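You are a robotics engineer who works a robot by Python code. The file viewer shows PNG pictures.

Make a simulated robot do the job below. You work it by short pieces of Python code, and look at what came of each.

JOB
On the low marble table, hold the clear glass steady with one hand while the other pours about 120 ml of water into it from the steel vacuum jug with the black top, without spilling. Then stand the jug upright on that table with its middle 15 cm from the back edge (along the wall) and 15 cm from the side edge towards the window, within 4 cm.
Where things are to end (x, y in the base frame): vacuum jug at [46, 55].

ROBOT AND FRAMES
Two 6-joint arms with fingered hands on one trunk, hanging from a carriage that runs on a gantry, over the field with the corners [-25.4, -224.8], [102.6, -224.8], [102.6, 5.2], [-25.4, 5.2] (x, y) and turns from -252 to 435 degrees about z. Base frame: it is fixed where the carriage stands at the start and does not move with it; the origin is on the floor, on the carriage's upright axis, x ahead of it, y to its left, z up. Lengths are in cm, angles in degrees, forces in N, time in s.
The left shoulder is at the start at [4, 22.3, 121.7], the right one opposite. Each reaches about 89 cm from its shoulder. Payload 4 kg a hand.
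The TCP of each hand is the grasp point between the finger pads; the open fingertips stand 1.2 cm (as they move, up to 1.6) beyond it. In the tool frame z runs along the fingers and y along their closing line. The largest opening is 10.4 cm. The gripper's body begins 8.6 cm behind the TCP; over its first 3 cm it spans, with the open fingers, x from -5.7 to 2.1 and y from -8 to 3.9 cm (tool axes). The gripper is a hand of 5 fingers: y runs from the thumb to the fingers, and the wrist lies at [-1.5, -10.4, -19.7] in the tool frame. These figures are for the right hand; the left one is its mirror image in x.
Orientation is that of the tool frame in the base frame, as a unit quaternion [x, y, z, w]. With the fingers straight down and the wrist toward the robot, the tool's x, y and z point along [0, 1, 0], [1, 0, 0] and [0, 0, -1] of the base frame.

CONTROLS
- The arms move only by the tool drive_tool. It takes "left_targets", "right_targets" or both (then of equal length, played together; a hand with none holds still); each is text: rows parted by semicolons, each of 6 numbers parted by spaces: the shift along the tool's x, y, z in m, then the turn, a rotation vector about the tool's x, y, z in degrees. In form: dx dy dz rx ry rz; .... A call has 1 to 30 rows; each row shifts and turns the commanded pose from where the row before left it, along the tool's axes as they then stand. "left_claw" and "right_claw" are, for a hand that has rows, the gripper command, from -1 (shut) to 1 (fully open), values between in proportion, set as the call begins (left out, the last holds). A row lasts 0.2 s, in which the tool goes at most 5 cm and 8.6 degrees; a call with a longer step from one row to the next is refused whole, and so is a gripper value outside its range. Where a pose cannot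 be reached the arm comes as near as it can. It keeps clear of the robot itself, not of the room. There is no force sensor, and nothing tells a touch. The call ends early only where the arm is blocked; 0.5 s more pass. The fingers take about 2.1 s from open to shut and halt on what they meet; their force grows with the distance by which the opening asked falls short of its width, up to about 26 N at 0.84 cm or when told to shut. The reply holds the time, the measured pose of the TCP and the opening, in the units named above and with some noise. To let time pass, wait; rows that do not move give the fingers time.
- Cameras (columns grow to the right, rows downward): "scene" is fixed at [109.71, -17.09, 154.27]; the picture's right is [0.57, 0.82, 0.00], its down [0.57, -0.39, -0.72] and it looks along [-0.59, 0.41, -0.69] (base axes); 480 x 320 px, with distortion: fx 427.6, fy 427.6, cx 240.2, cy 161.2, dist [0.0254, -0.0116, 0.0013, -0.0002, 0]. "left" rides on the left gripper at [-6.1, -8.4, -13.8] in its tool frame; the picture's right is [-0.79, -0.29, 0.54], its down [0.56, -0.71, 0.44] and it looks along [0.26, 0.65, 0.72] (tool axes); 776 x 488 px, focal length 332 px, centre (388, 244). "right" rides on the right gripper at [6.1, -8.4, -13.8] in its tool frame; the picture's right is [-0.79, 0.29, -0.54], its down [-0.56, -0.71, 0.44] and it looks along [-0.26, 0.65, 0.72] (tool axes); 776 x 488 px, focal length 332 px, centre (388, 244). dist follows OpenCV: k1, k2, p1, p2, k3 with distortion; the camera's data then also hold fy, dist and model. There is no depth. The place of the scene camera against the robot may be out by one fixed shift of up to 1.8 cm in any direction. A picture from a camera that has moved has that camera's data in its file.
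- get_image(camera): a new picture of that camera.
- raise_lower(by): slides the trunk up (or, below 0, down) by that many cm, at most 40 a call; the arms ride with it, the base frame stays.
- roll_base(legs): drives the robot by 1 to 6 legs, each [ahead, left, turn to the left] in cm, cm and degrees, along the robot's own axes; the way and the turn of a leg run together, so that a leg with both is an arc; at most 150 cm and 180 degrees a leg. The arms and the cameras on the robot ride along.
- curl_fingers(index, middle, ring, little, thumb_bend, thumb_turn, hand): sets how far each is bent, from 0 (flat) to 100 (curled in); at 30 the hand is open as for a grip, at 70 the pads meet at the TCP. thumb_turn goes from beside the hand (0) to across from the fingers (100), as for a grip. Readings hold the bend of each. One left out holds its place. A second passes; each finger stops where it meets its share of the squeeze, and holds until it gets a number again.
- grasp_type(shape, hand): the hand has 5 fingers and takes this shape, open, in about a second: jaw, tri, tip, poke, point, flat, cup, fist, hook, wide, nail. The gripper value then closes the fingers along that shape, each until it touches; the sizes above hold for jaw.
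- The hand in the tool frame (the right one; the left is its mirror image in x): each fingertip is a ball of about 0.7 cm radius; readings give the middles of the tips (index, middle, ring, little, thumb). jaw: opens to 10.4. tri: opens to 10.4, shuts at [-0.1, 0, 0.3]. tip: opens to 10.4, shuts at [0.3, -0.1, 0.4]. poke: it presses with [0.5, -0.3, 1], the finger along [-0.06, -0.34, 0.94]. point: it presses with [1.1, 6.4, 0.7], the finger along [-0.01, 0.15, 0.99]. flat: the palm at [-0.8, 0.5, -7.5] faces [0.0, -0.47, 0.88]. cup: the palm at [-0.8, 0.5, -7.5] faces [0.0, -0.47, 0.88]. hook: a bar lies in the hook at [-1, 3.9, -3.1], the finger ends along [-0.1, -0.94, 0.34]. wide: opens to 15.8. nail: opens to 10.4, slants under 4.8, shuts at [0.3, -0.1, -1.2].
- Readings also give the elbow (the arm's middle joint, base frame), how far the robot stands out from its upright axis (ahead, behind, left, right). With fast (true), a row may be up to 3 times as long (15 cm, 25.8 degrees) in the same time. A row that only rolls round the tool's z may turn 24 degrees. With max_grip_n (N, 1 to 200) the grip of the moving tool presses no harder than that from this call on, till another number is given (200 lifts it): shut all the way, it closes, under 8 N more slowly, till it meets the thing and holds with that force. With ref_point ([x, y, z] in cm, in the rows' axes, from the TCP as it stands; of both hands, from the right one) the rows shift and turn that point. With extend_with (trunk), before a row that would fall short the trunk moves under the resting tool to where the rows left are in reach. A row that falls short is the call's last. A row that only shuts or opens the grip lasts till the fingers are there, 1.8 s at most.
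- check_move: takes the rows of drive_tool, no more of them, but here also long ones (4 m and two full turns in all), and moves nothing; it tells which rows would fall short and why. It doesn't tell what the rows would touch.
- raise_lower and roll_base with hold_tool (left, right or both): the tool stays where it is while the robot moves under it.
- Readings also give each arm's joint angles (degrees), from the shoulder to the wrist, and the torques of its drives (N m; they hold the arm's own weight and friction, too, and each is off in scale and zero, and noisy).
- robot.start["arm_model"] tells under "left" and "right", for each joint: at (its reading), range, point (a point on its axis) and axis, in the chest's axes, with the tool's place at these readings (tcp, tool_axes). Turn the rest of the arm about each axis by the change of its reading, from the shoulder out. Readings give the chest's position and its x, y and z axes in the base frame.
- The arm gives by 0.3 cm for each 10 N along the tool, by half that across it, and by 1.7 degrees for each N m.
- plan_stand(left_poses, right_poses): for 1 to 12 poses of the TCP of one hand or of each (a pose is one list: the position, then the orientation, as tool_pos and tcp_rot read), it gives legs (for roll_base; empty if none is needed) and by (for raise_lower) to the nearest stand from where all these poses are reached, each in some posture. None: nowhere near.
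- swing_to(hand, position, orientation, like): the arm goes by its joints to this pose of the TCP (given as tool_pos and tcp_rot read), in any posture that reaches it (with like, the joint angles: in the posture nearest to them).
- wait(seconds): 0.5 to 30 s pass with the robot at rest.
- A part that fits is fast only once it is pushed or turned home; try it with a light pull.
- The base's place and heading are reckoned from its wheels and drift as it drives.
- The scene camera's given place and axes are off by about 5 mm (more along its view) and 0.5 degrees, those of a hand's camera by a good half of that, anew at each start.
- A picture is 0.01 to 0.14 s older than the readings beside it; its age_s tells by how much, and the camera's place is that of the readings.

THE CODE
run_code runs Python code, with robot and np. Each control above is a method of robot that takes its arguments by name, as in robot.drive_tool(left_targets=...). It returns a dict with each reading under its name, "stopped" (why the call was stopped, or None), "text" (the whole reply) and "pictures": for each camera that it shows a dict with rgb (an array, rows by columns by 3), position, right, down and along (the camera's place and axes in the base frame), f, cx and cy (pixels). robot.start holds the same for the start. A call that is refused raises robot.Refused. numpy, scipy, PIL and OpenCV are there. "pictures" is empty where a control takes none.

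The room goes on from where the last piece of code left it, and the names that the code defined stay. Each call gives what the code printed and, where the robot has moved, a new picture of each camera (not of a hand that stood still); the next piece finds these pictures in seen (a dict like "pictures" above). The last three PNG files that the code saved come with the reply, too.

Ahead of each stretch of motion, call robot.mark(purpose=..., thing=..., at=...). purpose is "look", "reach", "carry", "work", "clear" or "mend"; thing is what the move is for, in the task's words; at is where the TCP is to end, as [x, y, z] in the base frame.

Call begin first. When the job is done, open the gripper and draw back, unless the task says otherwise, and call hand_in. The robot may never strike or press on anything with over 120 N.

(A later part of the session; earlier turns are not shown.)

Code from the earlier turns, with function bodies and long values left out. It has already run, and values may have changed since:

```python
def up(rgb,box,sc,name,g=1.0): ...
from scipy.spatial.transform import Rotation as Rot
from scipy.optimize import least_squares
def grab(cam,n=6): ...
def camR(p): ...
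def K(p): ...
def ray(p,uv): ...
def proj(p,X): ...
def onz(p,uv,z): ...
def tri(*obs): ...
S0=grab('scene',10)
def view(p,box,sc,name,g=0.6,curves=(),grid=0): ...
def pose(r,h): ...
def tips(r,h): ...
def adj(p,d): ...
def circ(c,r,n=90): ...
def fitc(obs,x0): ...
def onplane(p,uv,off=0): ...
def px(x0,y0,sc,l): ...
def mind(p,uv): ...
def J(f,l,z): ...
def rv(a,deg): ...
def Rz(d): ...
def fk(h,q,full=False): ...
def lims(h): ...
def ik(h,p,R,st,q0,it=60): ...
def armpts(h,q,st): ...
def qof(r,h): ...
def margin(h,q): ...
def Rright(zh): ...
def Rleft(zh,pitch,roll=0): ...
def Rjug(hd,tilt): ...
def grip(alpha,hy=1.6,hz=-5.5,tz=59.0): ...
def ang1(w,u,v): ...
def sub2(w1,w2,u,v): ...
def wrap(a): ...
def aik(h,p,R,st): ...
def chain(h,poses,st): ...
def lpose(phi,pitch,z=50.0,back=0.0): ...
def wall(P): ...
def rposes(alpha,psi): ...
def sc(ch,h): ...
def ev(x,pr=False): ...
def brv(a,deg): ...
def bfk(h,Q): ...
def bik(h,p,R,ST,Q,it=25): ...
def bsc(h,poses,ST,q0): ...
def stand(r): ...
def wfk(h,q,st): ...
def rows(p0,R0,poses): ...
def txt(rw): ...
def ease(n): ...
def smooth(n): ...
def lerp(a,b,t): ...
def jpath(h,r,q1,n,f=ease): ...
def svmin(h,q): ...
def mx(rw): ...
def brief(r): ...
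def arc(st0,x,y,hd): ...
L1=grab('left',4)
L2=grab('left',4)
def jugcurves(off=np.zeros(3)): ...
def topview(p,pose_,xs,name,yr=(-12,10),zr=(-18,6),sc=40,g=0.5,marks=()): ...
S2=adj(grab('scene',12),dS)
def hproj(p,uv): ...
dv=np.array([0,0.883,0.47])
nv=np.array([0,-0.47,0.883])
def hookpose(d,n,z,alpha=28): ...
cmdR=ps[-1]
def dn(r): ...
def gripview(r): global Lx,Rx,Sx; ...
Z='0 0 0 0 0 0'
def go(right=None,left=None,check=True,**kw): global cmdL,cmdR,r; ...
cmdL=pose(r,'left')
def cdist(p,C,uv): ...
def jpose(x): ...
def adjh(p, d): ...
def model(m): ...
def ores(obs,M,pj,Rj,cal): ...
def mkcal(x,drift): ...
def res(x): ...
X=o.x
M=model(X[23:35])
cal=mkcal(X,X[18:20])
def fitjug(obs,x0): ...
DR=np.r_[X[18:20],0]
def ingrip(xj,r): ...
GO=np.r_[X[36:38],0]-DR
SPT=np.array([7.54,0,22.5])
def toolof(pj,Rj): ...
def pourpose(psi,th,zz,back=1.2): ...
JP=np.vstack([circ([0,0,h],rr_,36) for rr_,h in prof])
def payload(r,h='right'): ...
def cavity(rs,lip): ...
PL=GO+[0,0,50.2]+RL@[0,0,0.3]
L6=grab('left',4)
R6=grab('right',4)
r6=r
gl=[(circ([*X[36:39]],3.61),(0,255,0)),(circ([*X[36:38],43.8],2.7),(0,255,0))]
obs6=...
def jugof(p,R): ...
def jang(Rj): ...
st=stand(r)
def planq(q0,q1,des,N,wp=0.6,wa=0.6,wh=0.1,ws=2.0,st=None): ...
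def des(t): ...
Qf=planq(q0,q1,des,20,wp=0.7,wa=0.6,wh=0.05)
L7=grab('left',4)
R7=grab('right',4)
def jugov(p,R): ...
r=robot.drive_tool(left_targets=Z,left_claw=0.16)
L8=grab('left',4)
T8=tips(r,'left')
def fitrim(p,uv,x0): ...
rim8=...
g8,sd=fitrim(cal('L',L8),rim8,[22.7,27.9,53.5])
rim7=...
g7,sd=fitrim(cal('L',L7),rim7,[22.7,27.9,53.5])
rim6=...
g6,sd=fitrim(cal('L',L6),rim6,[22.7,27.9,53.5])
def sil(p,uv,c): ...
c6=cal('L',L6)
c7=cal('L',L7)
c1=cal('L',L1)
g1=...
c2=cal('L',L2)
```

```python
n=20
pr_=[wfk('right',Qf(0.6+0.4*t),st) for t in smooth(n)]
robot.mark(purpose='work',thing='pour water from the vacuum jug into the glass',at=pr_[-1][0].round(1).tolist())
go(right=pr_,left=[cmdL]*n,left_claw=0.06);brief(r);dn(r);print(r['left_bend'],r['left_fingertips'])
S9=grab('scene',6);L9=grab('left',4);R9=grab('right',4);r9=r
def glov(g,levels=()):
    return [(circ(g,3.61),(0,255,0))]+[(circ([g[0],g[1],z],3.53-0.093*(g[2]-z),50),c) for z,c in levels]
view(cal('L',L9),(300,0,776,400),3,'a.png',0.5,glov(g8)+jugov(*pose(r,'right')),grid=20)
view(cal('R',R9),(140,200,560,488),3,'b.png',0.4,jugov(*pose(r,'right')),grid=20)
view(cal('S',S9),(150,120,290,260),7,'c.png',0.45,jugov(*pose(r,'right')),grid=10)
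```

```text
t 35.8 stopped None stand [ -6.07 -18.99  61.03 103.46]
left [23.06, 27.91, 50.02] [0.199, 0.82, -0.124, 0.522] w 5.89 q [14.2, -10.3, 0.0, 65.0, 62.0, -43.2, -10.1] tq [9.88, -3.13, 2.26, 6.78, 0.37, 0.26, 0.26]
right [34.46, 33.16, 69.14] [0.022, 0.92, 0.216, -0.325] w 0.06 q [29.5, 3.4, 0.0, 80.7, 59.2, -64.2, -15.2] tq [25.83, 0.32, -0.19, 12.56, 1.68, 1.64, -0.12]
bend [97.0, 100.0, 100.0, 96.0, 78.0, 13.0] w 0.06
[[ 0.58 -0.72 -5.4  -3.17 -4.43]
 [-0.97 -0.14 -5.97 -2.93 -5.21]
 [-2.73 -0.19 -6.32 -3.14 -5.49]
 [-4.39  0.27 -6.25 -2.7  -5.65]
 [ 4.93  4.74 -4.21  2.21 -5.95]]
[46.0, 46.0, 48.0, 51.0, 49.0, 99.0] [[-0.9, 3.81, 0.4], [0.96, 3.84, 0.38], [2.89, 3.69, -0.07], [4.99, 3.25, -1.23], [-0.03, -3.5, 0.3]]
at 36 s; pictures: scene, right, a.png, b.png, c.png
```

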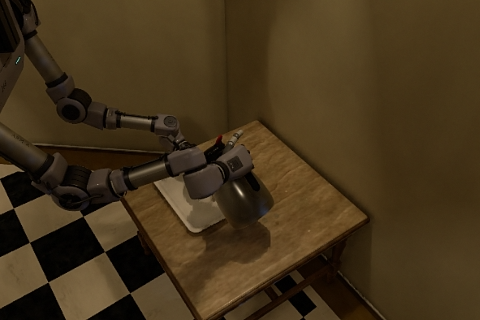

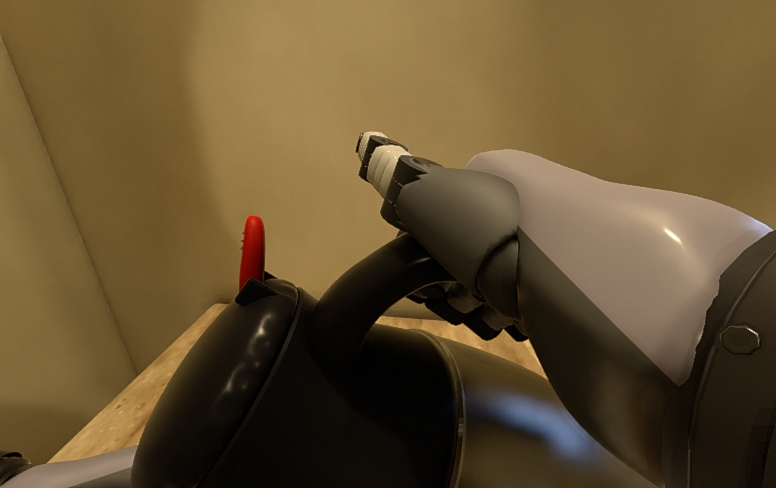

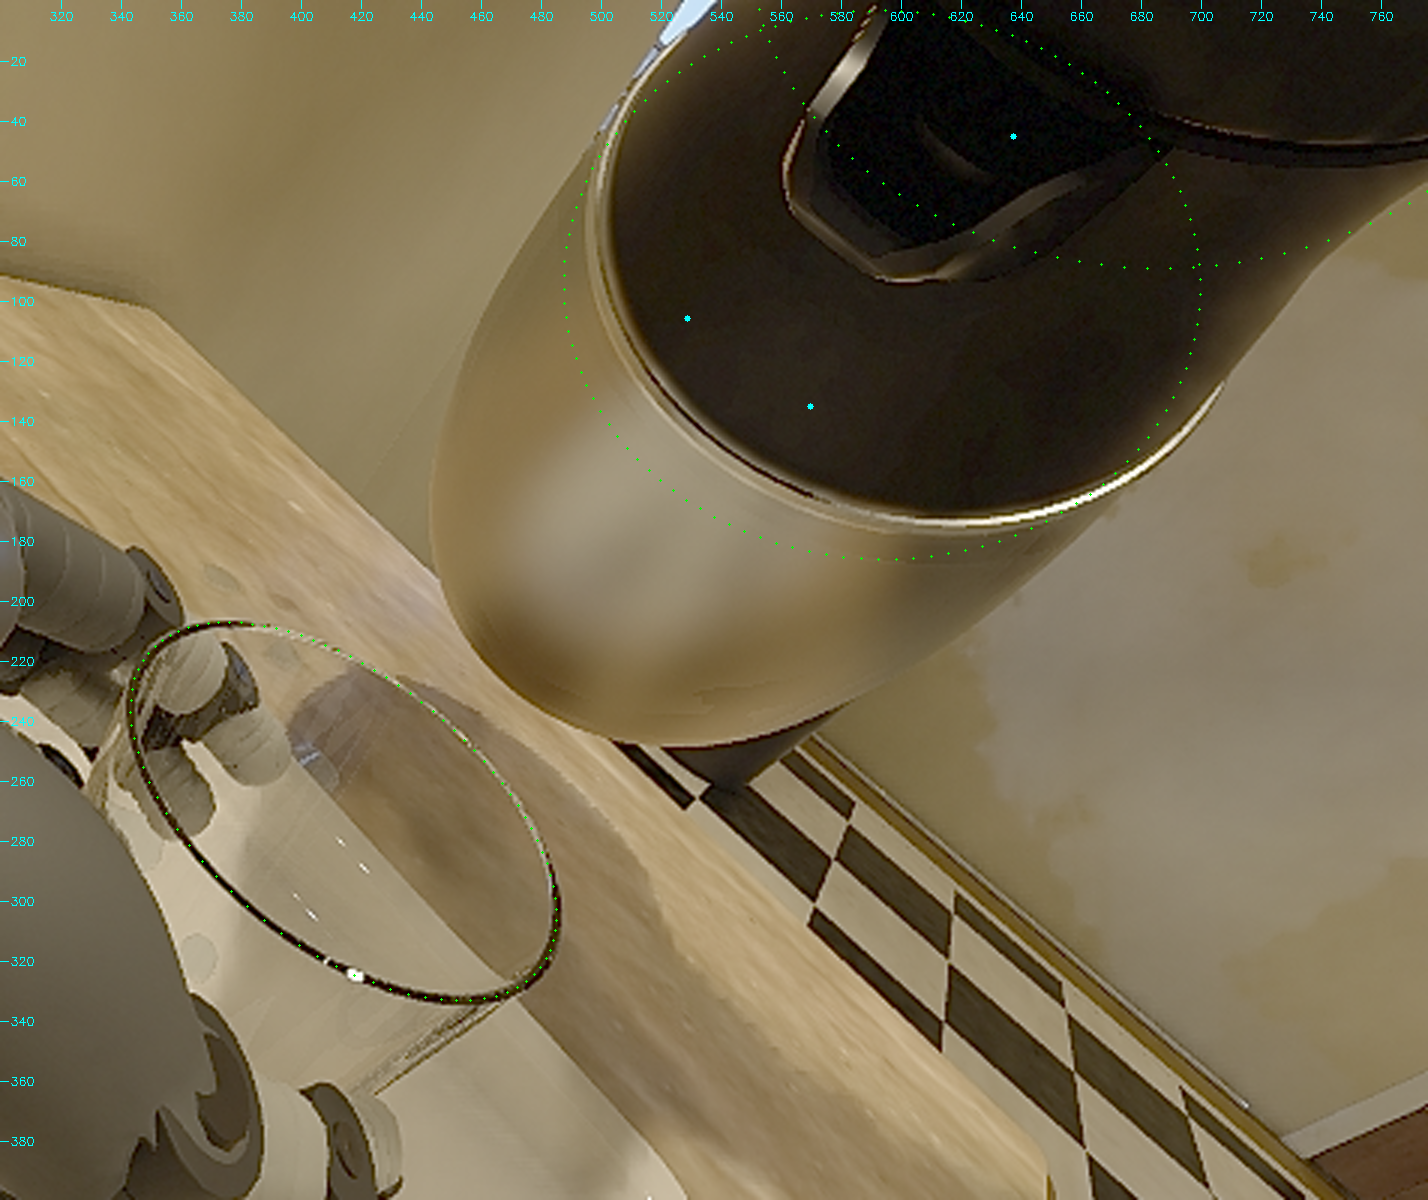

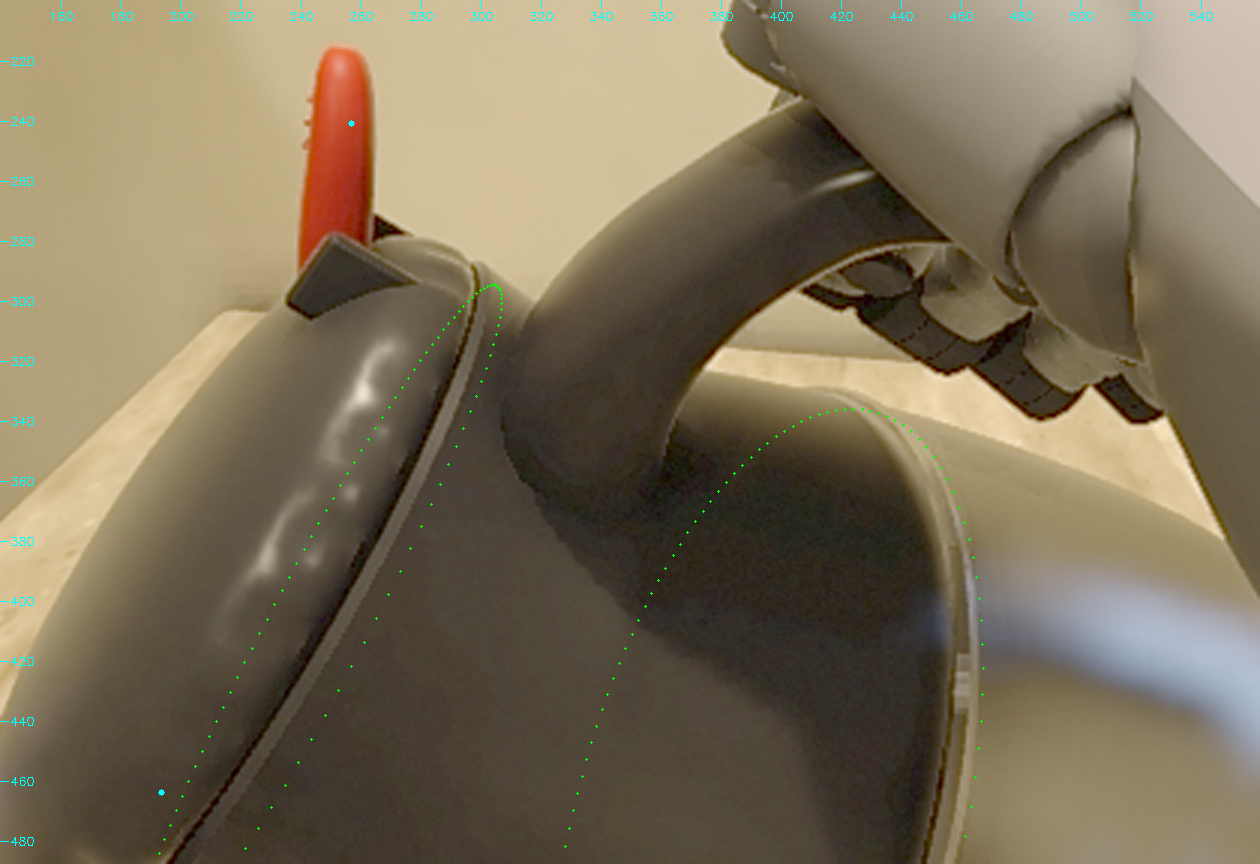

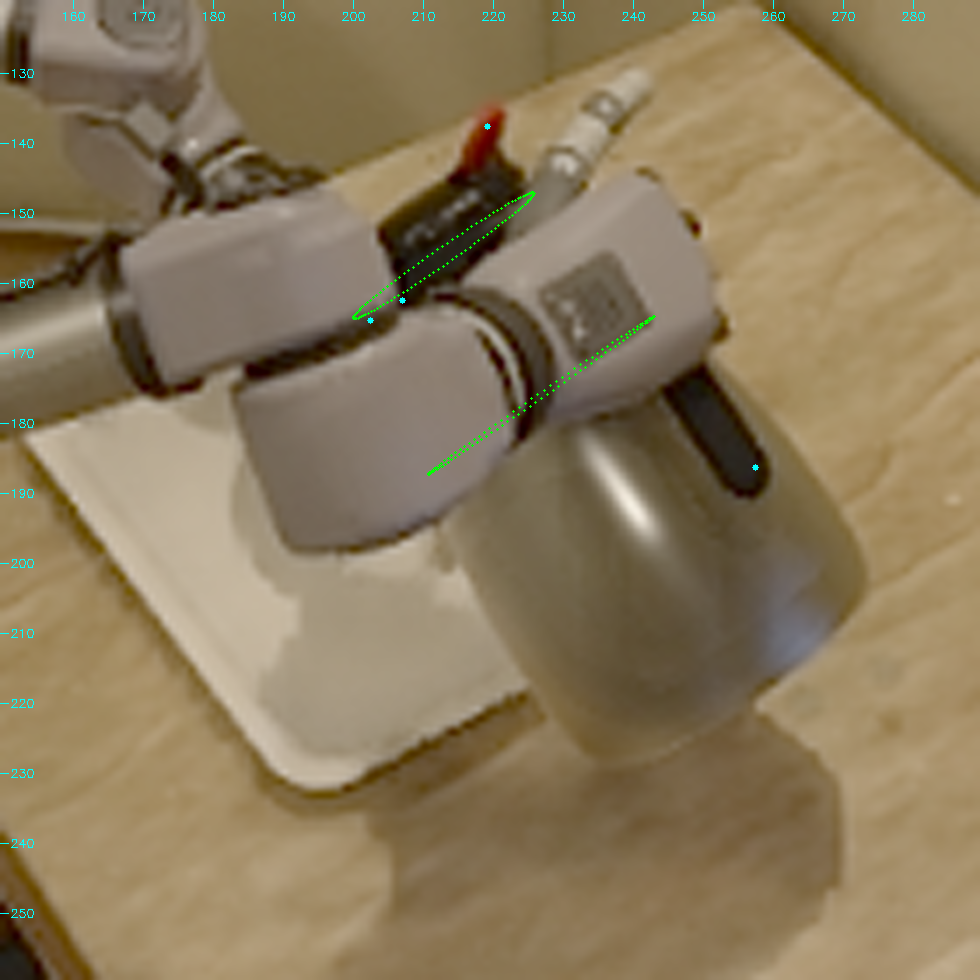

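```python
obs9=[('S',S9,'lev',px(150,120,7,[(492,120)])),('S',S9,'htip',px(150,120,7,[(747,478)])),
('L',L9,'ring',px(300,0,3,[(625,100),(603,180),(608,280),(655,385),(740,460),(860,513),(970,524),(1090,498),(1180,440),(1222,385)])),('L',L9,'seam',px(300,0,3,[(1180,133),(1260,148),(1340,153),(1420,150)])),('L',L9,'spR',px(300,0,3,[(790,203)])),('L',L9,'spL',px(300,0,3,[(880,277)])),
('R',R9,'ring',px(140,200,3,[(880,430),(930,510),(958,610),(960,720),(942,850)])),('R',R9,'seam',px(140,200,3,[(476,290),(455,390),(405,510),(335,630),(255,755),(180,855)])),('R',R9,'lev',px(140,200,3,[(343,75)]))]
pj,Rj=jugof(*pose(r,'right'));xj=fitjug(obs9,np.r_[pj,jang(Rj)]);print(xj);G=ingrip(xj,r9)
pj,Rj=jpose(xj);print('spout',pj+Rj@SPT,'glass',g8,jang(Rj))
gp,gR=G
view(cal('L',L9),(480,0,776,200),4,'a.png',0.3,jugov(*pose(r,'right')),grid=20)
print(np.round(ores(obs9,M,pj,Rj,cal),1))
```

```text
cost 177.6 35
[ 46.08  31.77  54.25 186.12  51.16  -3.23]
jug fwd in tool [ 0.02 -0.47  0.88] up [ 1.   -0.02 -0.04]
handle h 10 x -8.53 d -3.26 n -6.8
handle h 13 x -5.53 d -3.39 n -6.87
handle h 16 x -2.53 d -3.51 n -6.94
handle h 18 x -0.54 d -3.59 n -6.99
lowest 6.087763892750587
spout [24.11 28.13 62.46] glass [22.77 28.08 53.7 ] (np.float64(188.63980856560232), np.float64(51.22481768076619), np.float64(-2.027262368339415))
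[-2.2 -2.1 -1.4 -1.1  3.3 -0.8 -2.8 -2.2 -2.8 -1.6 -0.7  0.4  1.3  1.3 -2.9 -2.4 -1.6  0.3 -6.6 -6.5  8.6  2.  -5.2 -5.3 -3.2 -2.1 -0.9 -1.9  1.2
  2.9  2.8  2.9  2.7  0.8 -4. ]
at 36 s; pictures: a.png
```

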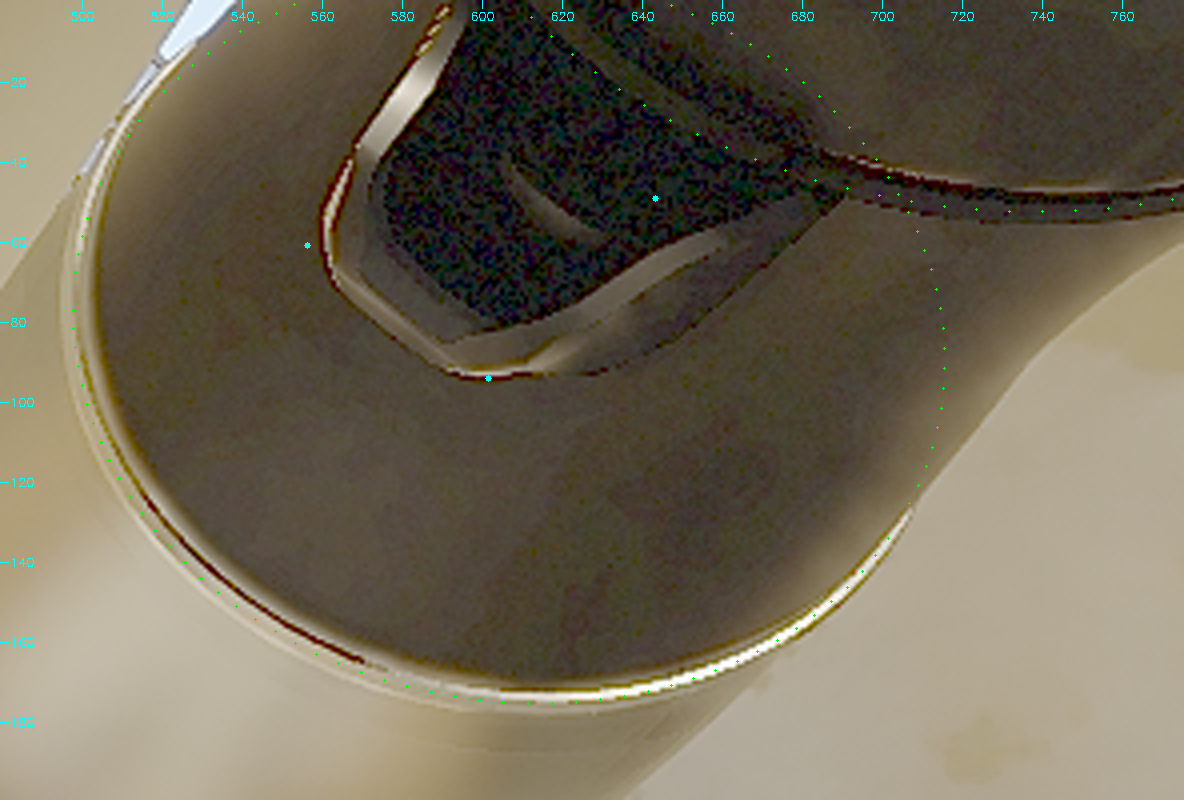

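```python
M['spL']=np.array([7.54,0.7,22.5]);M['spR']=np.array([7.54,-0.7,22.5])
GO=np.r_[g8[:2],0]-DR
sag=(cmdR[0]-pose(r,'right')[0],cmdR[1]@pose(r,'right')[1].T);print(sag[0],np.degrees(Rot.from_matrix(sag[1]).as_rotvec()))
def pcmd(psi,th,zz,back=1.2,side=0):
    Rj=Rjug(psi,th);p,R=toolof(GO+[0,0,zz]-Rz(psi)@[back,side,0]-Rj@SPT,Rj);return p+sag[0],sag[1]@R
def about_spout(a,b,t):
    sp=gR.T@(SPT-gp);R=lerp(a,b,t)[1];s0=a[0]+a[1]@sp;s1=b[0]+b[1]@sp;return s0+(s1-s0)*t-R@sp,R
def redtip(p):
    im=p['rgb'];m=(im[...,0]>60)&(im[...,0]>2.5*im[...,1]);m[:,400:]=False;v,u=np.nonzero(m);k=v<v.min()+12;return round(u[k].mean(),1),round(v[k].mean(),1),len(u)
def pourview(lv=((48.5,(255,0,0)),),n=3,ov=True):
    global Lx,Rx
    Lx=grab('left',n);Rx=grab('right',1);print('t',r['t'],'red',redtip(Rx),'bend',r['right_bend'],'jug',np.round(jang(jugof(*pose(r,'right'))[1]),1),'q',r['right_joint angles'])
    view(cal('L',Lx),(300,60,640,400),3,'a.png',0.55,(glov(g8,lv)+jugov(*pose(r,'right'))[2:]) if ov else (),grid=20)
print(redtip(R6),redtip(R7),redtip(R9))
tg=pcmd(191,61,57.0);ps=[about_spout(cmdR,tg,t) for t in smooth(12)]
for p,R in ps[2::3]:
    pj,Rj=jugof(p,R);P=JP@Rj.T+pj;print((pj+Rj@SPT).round(1),P[:,2].min().round(1),np.round(jang(Rj),1))
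go(right=ps);dn(r);pourview()
```

```text
[-0.03  0.11  0.05] [0.06 0.13 0.14]
(np.float64(253.0), np.float64(242.1), 910) (np.float64(251.9), np.float64(238.2), 1040) (np.float64(253.4), np.float64(222.2), 1226)
[24.3 28.3 61.7] 48.9 [189.2  52.6  -1.8]
[24.2 28.4 59.8] 48.1 [190.   56.   -1.1]
[24.2 28.4 57.9] 47.3 [190.8  59.4  -0.4]
[24.1 28.5 57.1] 47.0 [191.1  60.9  -0.1]
bend [98.0, 100.0, 100.0, 95.0, 78.0, 13.0] w 0.07
[[ 0.65 -0.86 -5.49 -3.34 -4.44]
 [-0.96 -0.24 -6.01 -3.04 -5.19]
 [-2.73 -0.19 -6.32 -3.14 -5.49]
 [-4.32  0.1  -6.19 -2.82 -5.51]
 [ 4.97  4.8  -4.25  2.24 -6.01]]
t 38.7 red (np.float64(254.5), np.float64(213.2), 1357) bend [98.0, 100.0, 100.0, 95.0, 78.0, 13.0] jug [191.1  60.8  -0.3] q [28.4, -0.8, 0.0, 78.5, 51.9, -62.9, -25.2]
at 39 s; pictures: scene, right, a.png
```

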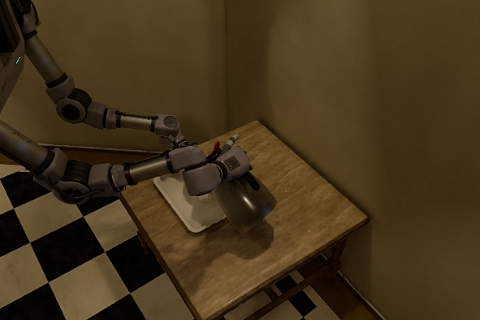

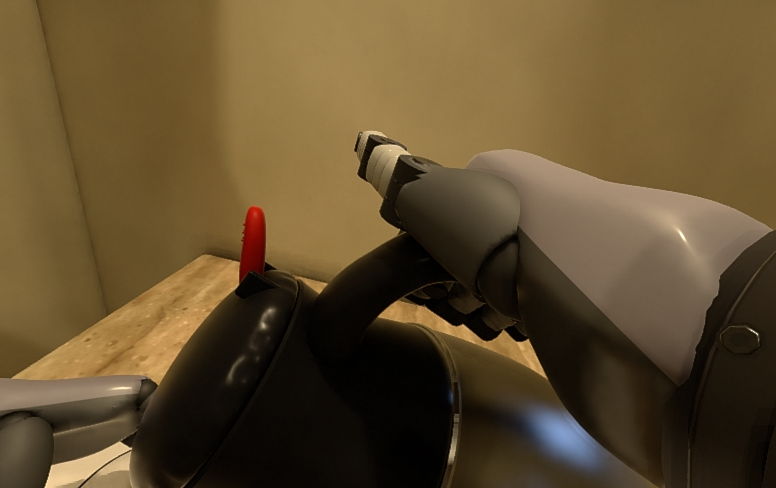

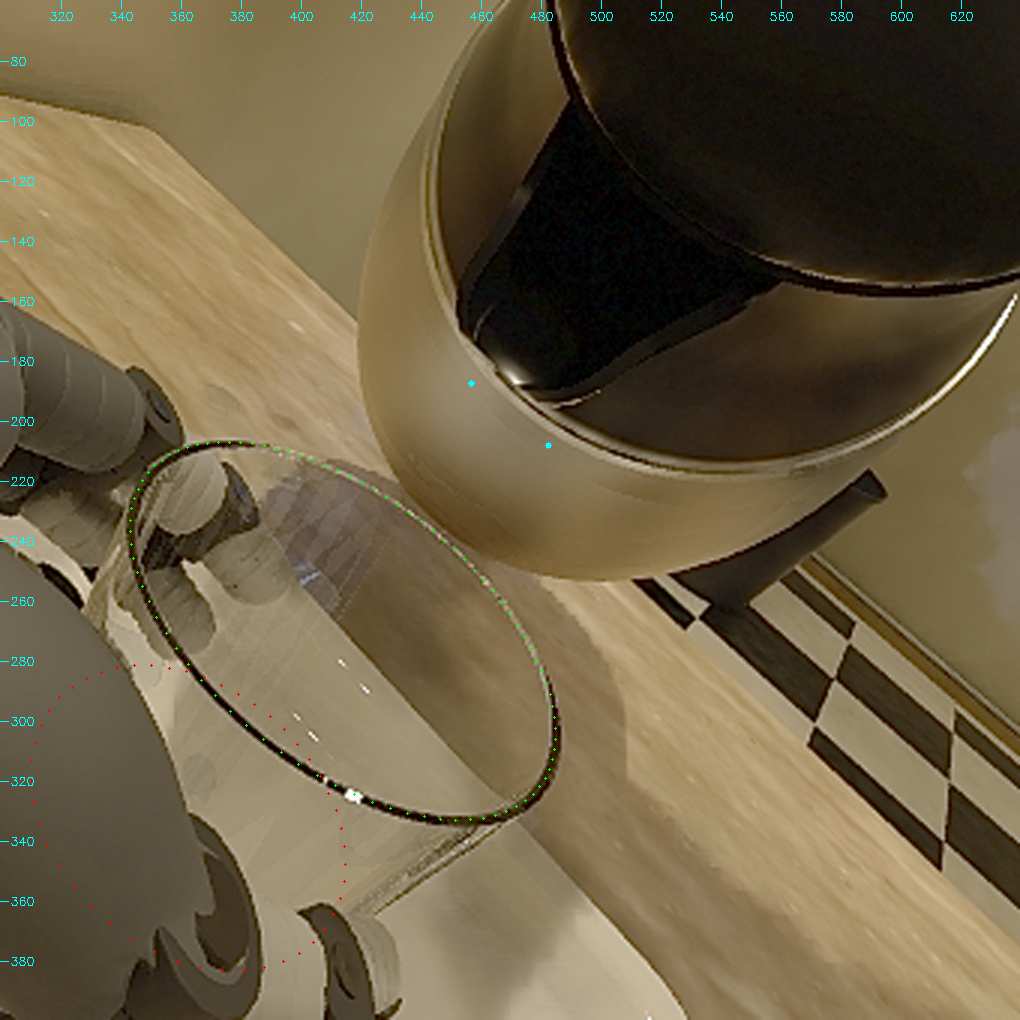

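```python
L10=grab('left',6);R10=grab('right',6);S10=grab('scene',6);r10=r
view(cal('R',R10),(120,190,560,488),3,'a.png',0.4,jugov(*pose(r,'right')),grid=20)
view(cal('L',L10),(400,0,700,260),4,'b.png',0.4,jugov(*pose(r,'right')),grid=20)
view(cal('S',S10),(170,125,290,245),8,'c.png',0.45,jugov(*pose(r,'right'))+[(tips(r,'right')+DR,(255,0,0))],grid=10)
```

```text
at 39 s; pictures: a.png, b.png, c.png
```

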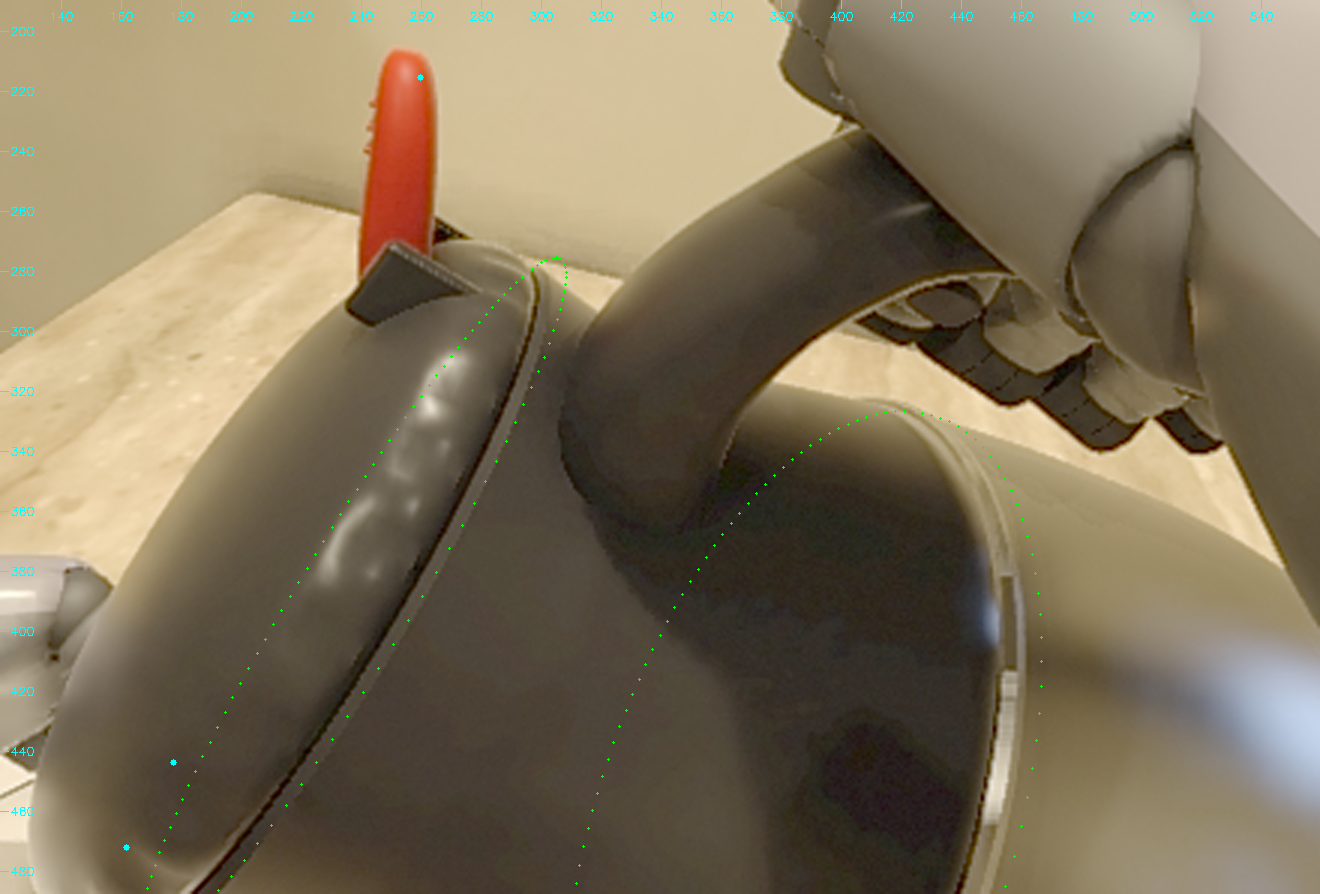

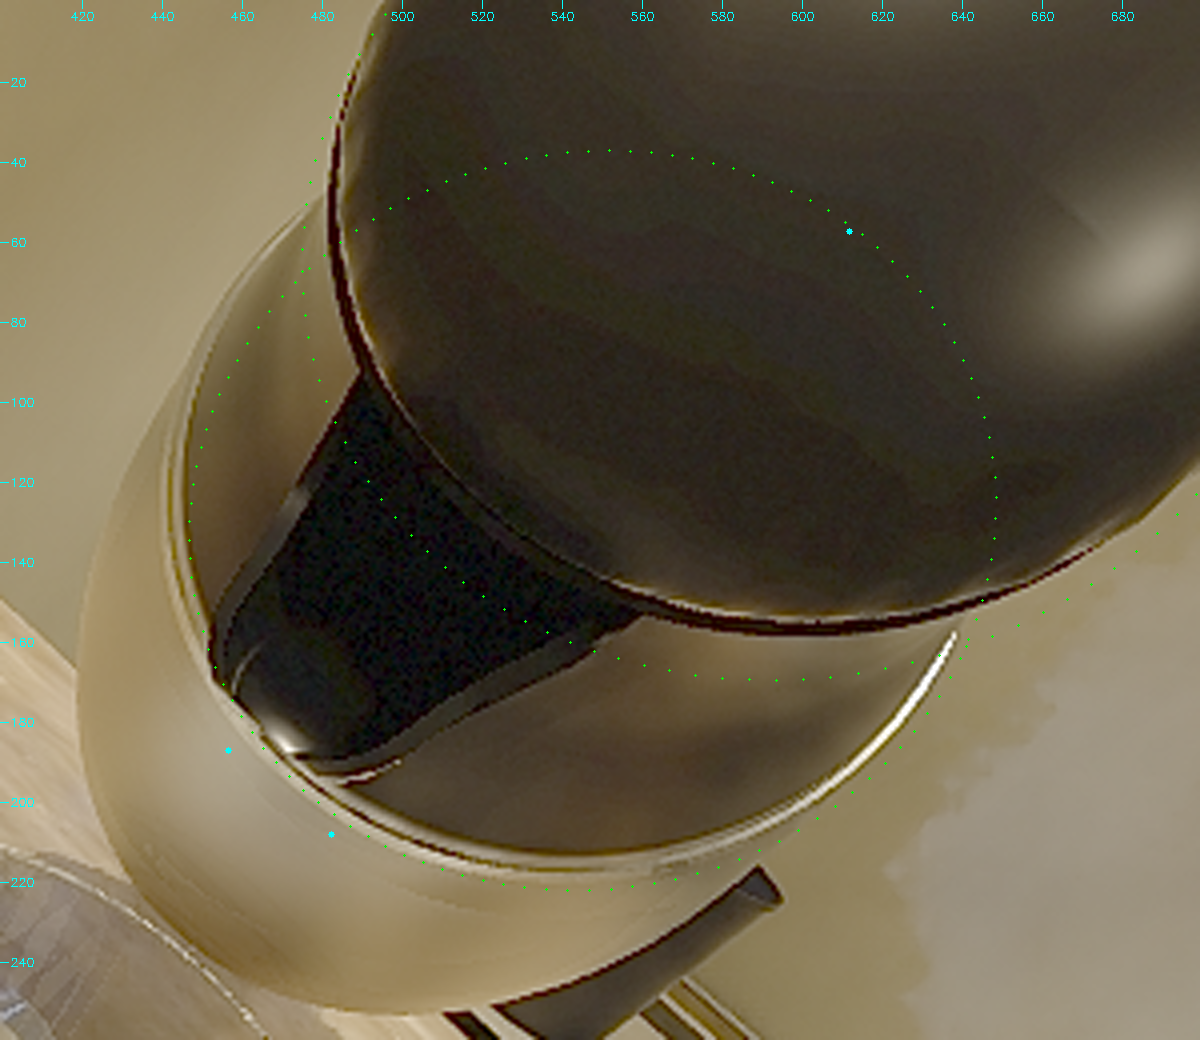

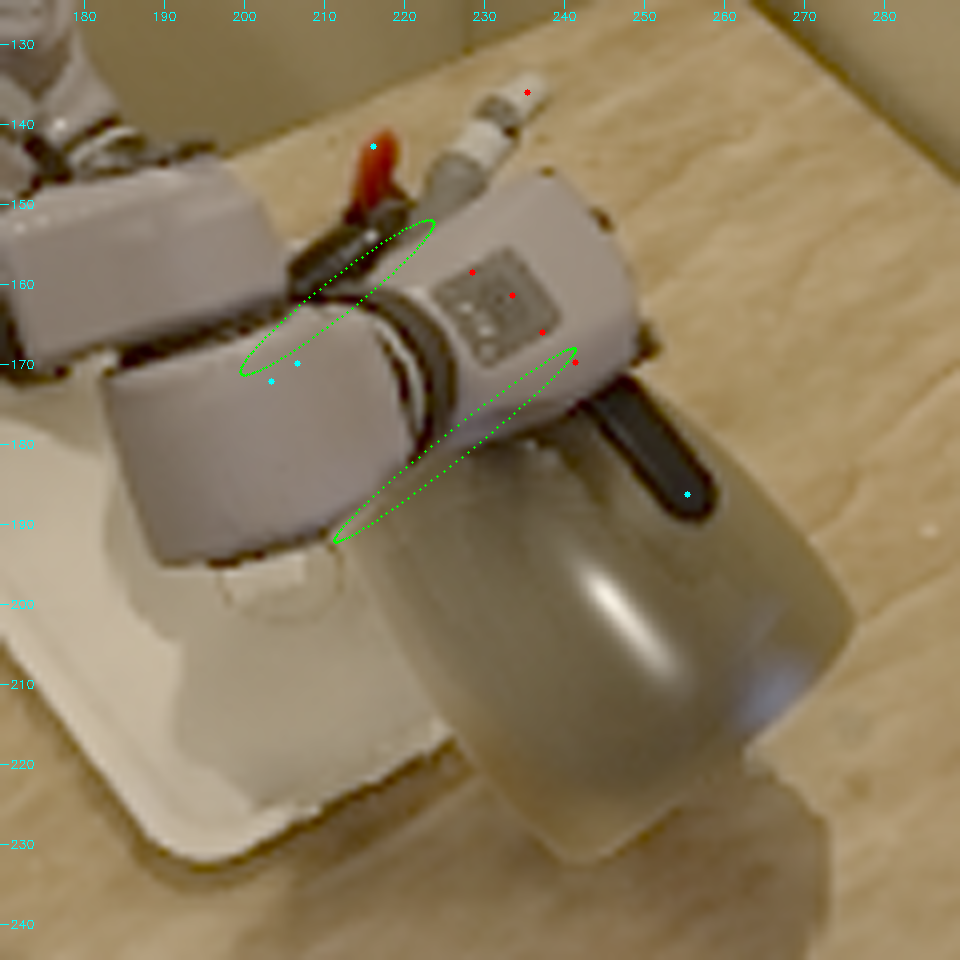

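```python
obs10=[('S',S10,'lev',px(170,125,8,[(383,147)])),('S',S10,'htip',px(170,125,8,[(692,498)])),
('L',L10,'ring',px(400,0,4,[(235,280),(185,400),(174,500),(195,620),(330,795),(430,848),(560,866),(700,850),(820,795),(900,720),(952,640)])),('L',L10,'seam',px(400,0,4,[(345,95),(332,200),(350,330),(400,425),(650,608),(800,628),(950,610),(1060,570)])),('L',L10,'spR',px(400,0,4,[(216,683)])),('L',L10,'spL',px(400,0,4,[(320,778)])),
('R',R10,'ring',px(120,190,3,[(935,440),(985,520),(1008,620),(1005,740),(980,870)])),('R',R10,'seam',px(120,190,3,[(537,290),(512,390),(455,520),(380,645),(290,780),(200,888)])),('R',R10,'lev',px(120,190,3,[(407,78)]))]
for ob,rr_ in((obs6,r6),(obs9,r9),(obs10,r10)):
    pj,Rj=jugof(*pose(rr_,'right'));xj=fitjug([o_ for o_ in ob if o_[0]=='R'],np.r_[pj,jang(Rj)]);ingrip(xj,rr_);print()
xj=fitjug(obs10,xj);G=ingrip(xj,r10);pj,Rj=jpose(xj);print('spout',pj+Rj@SPT,'glass',g8,np.round(jang(Rj),1))
print(np.round(ores(obs10,M,pj,Rj,cal),1))
xl=fitjug([o_ for o_ in obs10 if o_[0]=='L'],xj);pj,Rj=jpose(xl);print('left only: spout',pj+Rj@SPT,np.round(jang(Rj),1))
```

```text
cost 1.3 13
jug fwd in tool [-0.05 -0.7   0.71] up [ 1.   -0.07 -0.  ]
handle h 10 x -8.46 d 0.19 n -6.23
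handle h 13 x -5.46 d 0.01 n -6.13
handle h 16 x -2.47 d -0.18 n -6.03
handle h 18 x -0.48 d -0.3 n -5.97
lowest 4.116736081695336

cost 1.9 13
jug fwd in tool [ 0.05 -0.6   0.8 ] up [ 1.   -0.03 -0.09]
handle h 10 x -8.76 d -1.61 n -5.89
handle h 13 x -5.77 d -1.8 n -6.07
handle h 16 x -2.78 d -1.99 n -6.26
handle h 18 x -0.79 d -2.12 n -6.39
lowest 5.410838097469551

cost 1.5 13
jug fwd in tool [ 0.06 -0.58  0.81] up [ 1.   -0.03 -0.09]
handle h 10 x -8.54 d -1.68 n -5.94
handle h 13 x -5.55 d -1.89 n -6.15
handle h 16 x -2.57 d -2.09 n -6.36
handle h 18 x -0.58 d -2.23 n -6.5
lowest 3.0966211942882182

cost 90.2 40
jug fwd in tool [ 0.08 -0.43  0.9 ] up [ 0.99 -0.04 -0.1 ]
handle h 10 x -8.57 d -3.21 n -6.44
handle h 13 x -5.59 d -3.45 n -6.66
handle h 16 x -2.61 d -3.7 n -6.88
handle h 18 x -0.62 d -3.87 n -7.03
lowest 3.5242612079174194
spout [23.29 28.7  57.69] glass [22.77 28.08 53.7 ] [191.7  58.   -3.8]
[-3.6 -1.9 -1.3 -0.2  2.6  0.  -1.1 -1.4 -1.2 -0.7 -1.7 -0.4  1.   1.3  2.  -2.2 -1.8 -0.3 -0.5 -0.3 -1.9 -2.7 -3.1  1.5 -1.4  1.6 -1.6 -4.8 -3.9
 -2.3 -1.2  0.1 -2.4 -0.4  1.   1.1  1.9  2.6  0.9 -6.1]
cost 19.7 23
left only: spout [23.22 28.69 57.71] [191.7  58.7  -3.6]
at 39 s; pictures: none, as the robot has not moved
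```

```python
gp,gR=G
sag=(cmdR[0]-pose(r,'right')[0],cmdR[1]@pose(r,'right')[1].T)
tg=pcmd(192,63,56.3,back=1.3);ps=[about_spout(cmdR,tg,t) for t in smooth(8)]
for p,R in ps[1::3]:
    pj,Rj=jugof(p,R);P=JP@Rj.T+pj;print((pj+Rj@SPT).round(1),P[:,2].min().round(1),np.round(jang(Rj),1))
go(right=ps);dn(r);pourview()
```

```text
[23.6 28.7 57.5] 46.8 [191.8  58.8  -3. ]
[23.9 28.5 56.8] 47.0 [192.   61.5  -1. ]
[24.2 28.4 56.4] 47.1 [192.1  63.1   0.2]
bend [99.0, 100.0, 100.0, 95.0, 78.0, 13.0] w 0.07
[[ 0.58 -0.79 -5.64 -3.35 -4.61]
 [-0.96 -0.24 -6.01 -3.04 -5.19]
 [-2.73 -0.19 -6.32 -3.14 -5.49]
 [-4.32  0.1  -6.19 -2.82 -5.51]
 [ 4.97  4.8  -4.25  2.24 -6.01]]
t 40.8 red (np.float64(257.2), np.float64(204.4), 1390) bend [99.0, 100.0, 100.0, 95.0, 78.0, 13.0] jug [192.   63.    0.1] q [28.7, -3.3, 0.0, 79.2, 43.5, -64.6, -25.7]
at 41 s; pictures: scene, right, a.png
```

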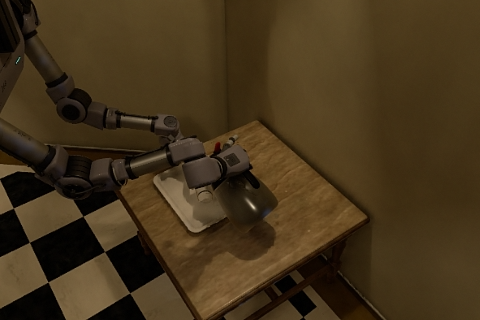

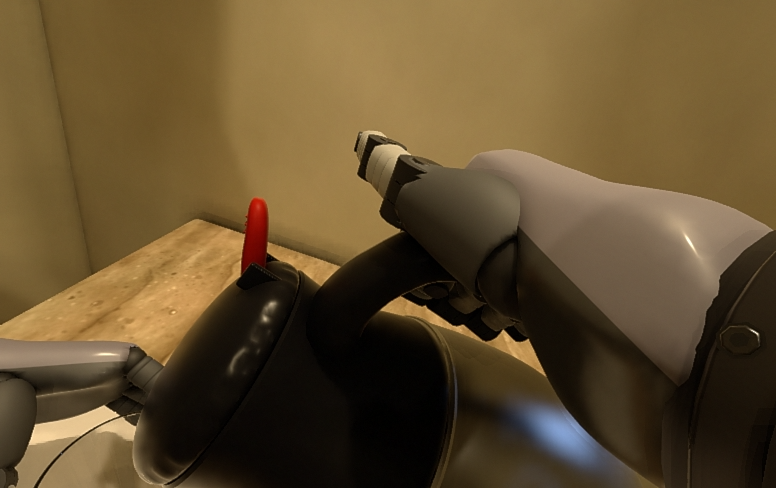

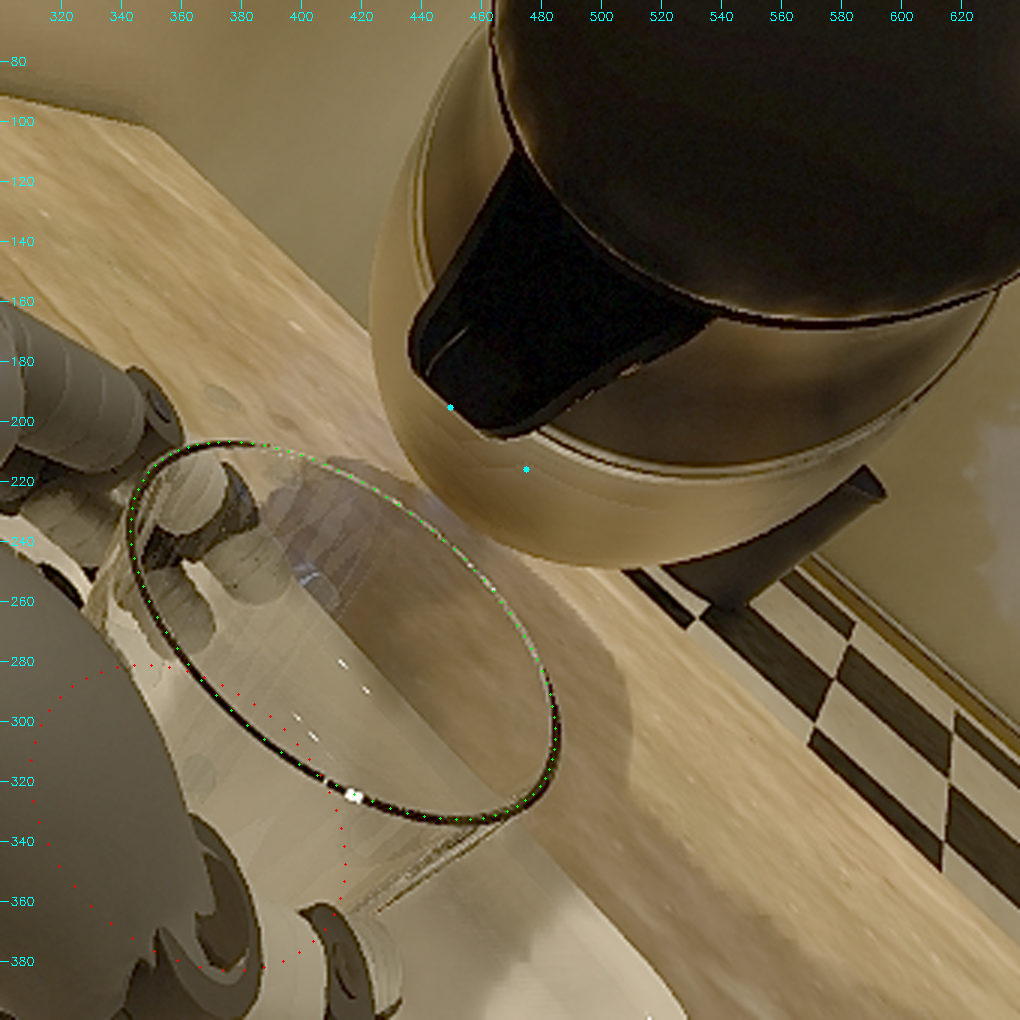

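```python
def refit(ring,seam,spR,spL,box=(300,60,3)):
    global gp,gR,sag,xj
    ob=[('L',Lx,'ring',px(*box,ring)),('L',Lx,'seam',px(*box,seam)),('L',Lx,'spR',px(*box,[spR])),('L',Lx,'spL',px(*box,[spL]))]
    pj,Rj=jugof(*pose(r,'right'));xj=fitjug(ob,np.r_[pj+DR,jang(Rj)]);pj,Rj=jpose(xj);p,R=pose(r,'right');p=p+DR
    gp,gR=Rj.T@(p-pj),Rj.T@R;sag=(cmdR[0]-pose(r,'right')[0],cmdR[1]@pose(r,'right')[1].T)
    print('spout-glass',pj+Rj@SPT-g8,np.round(jang(Rj),1),'fwd in tool',gR[0],'up',gR[2],'lowest',(JP@Rj.T+pj)[:,2].min().round(1))
    for h in(14,19): v=R.T@(pj+Rj@[-11.3,0,h]-p);print('handle h',h,v[0].round(2),(v@dv).round(2),(v@nv).round(2))
refit([(440,95),(417,190),(423,270),(570,452),(690,478),(800,463),(900,412),(975,340)],[(493,20),(497,90),(515,145),(730,310),(830,325),(920,314),(1000,287)],(416,374),(490,435))
tg=pcmd(192,64,56.2,back=1.4);ps=[about_spout(cmdR,tg,t) for t in smooth(5)];print(mx(rows(*cmdR,ps)))
go(right=ps);pourview()
```

```text
cost 9.0 19
spout-glass [0.78 0.94 3.05] [190.8  61.8  -1.8] fwd in tool [ 0.1  -0.4   0.91] up [ 0.99 -0.03 -0.12] lowest 47.0
handle h 14 -4.61 -3.64 -6.62
handle h 19 0.35 -4.03 -7.09
(np.float64(0.12694277667280016), np.float64(0.9045241271092324))
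t 42.1 red (np.float64(259.1), np.float64(200.2), 1397) bend [99.0, 100.0, 100.0, 95.0, 78.0, 13.0] jug [191.8  64.1   0.1] q [28.9, -3.7, 0.0, 79.3, 41.3, -66.2, -26.7]
at 42 s; pictures: scene, right, a.png
```

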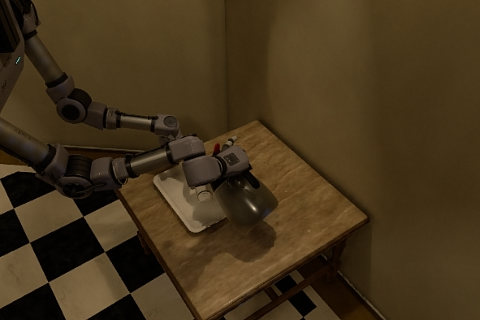

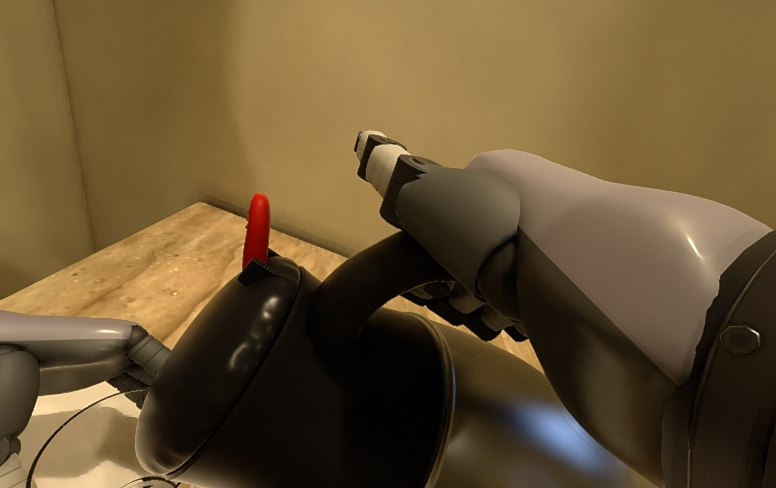

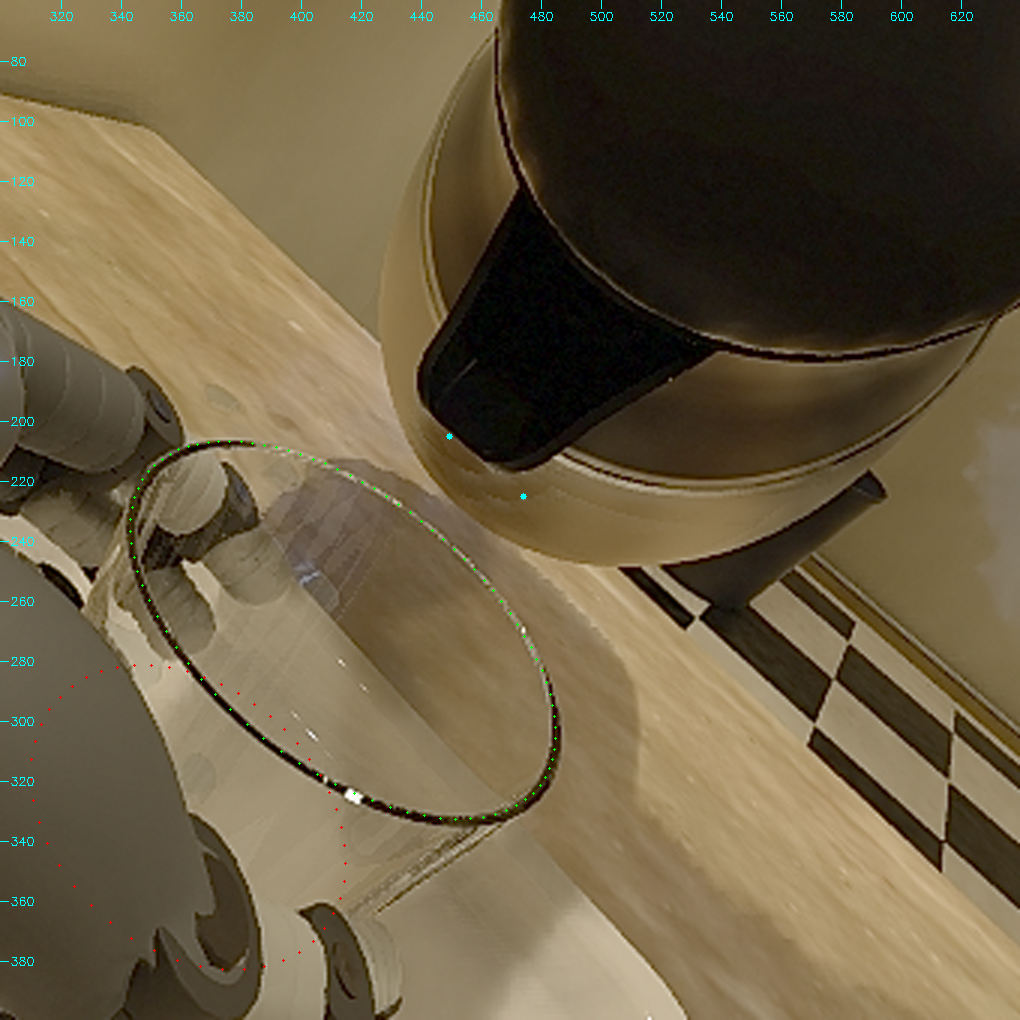

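```python
PSI=192
def tilt(dth,n=4,shift=(0,0,0),hold=0,check=False):
    sp=gR.T@(SPT-gp);s0=cmdR[0]+cmdR[1]@sp;ax=Rz(PSI)@[0,1,0];ps=[]
    for t in list(ease(n))+[1]*hold:
        R=rv(ax,dth*t)@cmdR[1];ps.append((s0+np.array(shift)*t-R@sp,R))
    return go(right=ps,check=check)
tilt(2.2,4,shift=(0.15,-0.25,-0.15));pourview(ov=False)
```

```text
t 43.4 red (np.float64(260.3), np.float64(197.2), 1389) bend [99.0, 100.0, 100.0, 95.0, 78.0, 13.0] jug [191.8  66.    0.2] q [27.8, -4.5, 0.0, 81.5, 39.2, -66.3, -27.3]
at 43 s; pictures: scene, a.png
```

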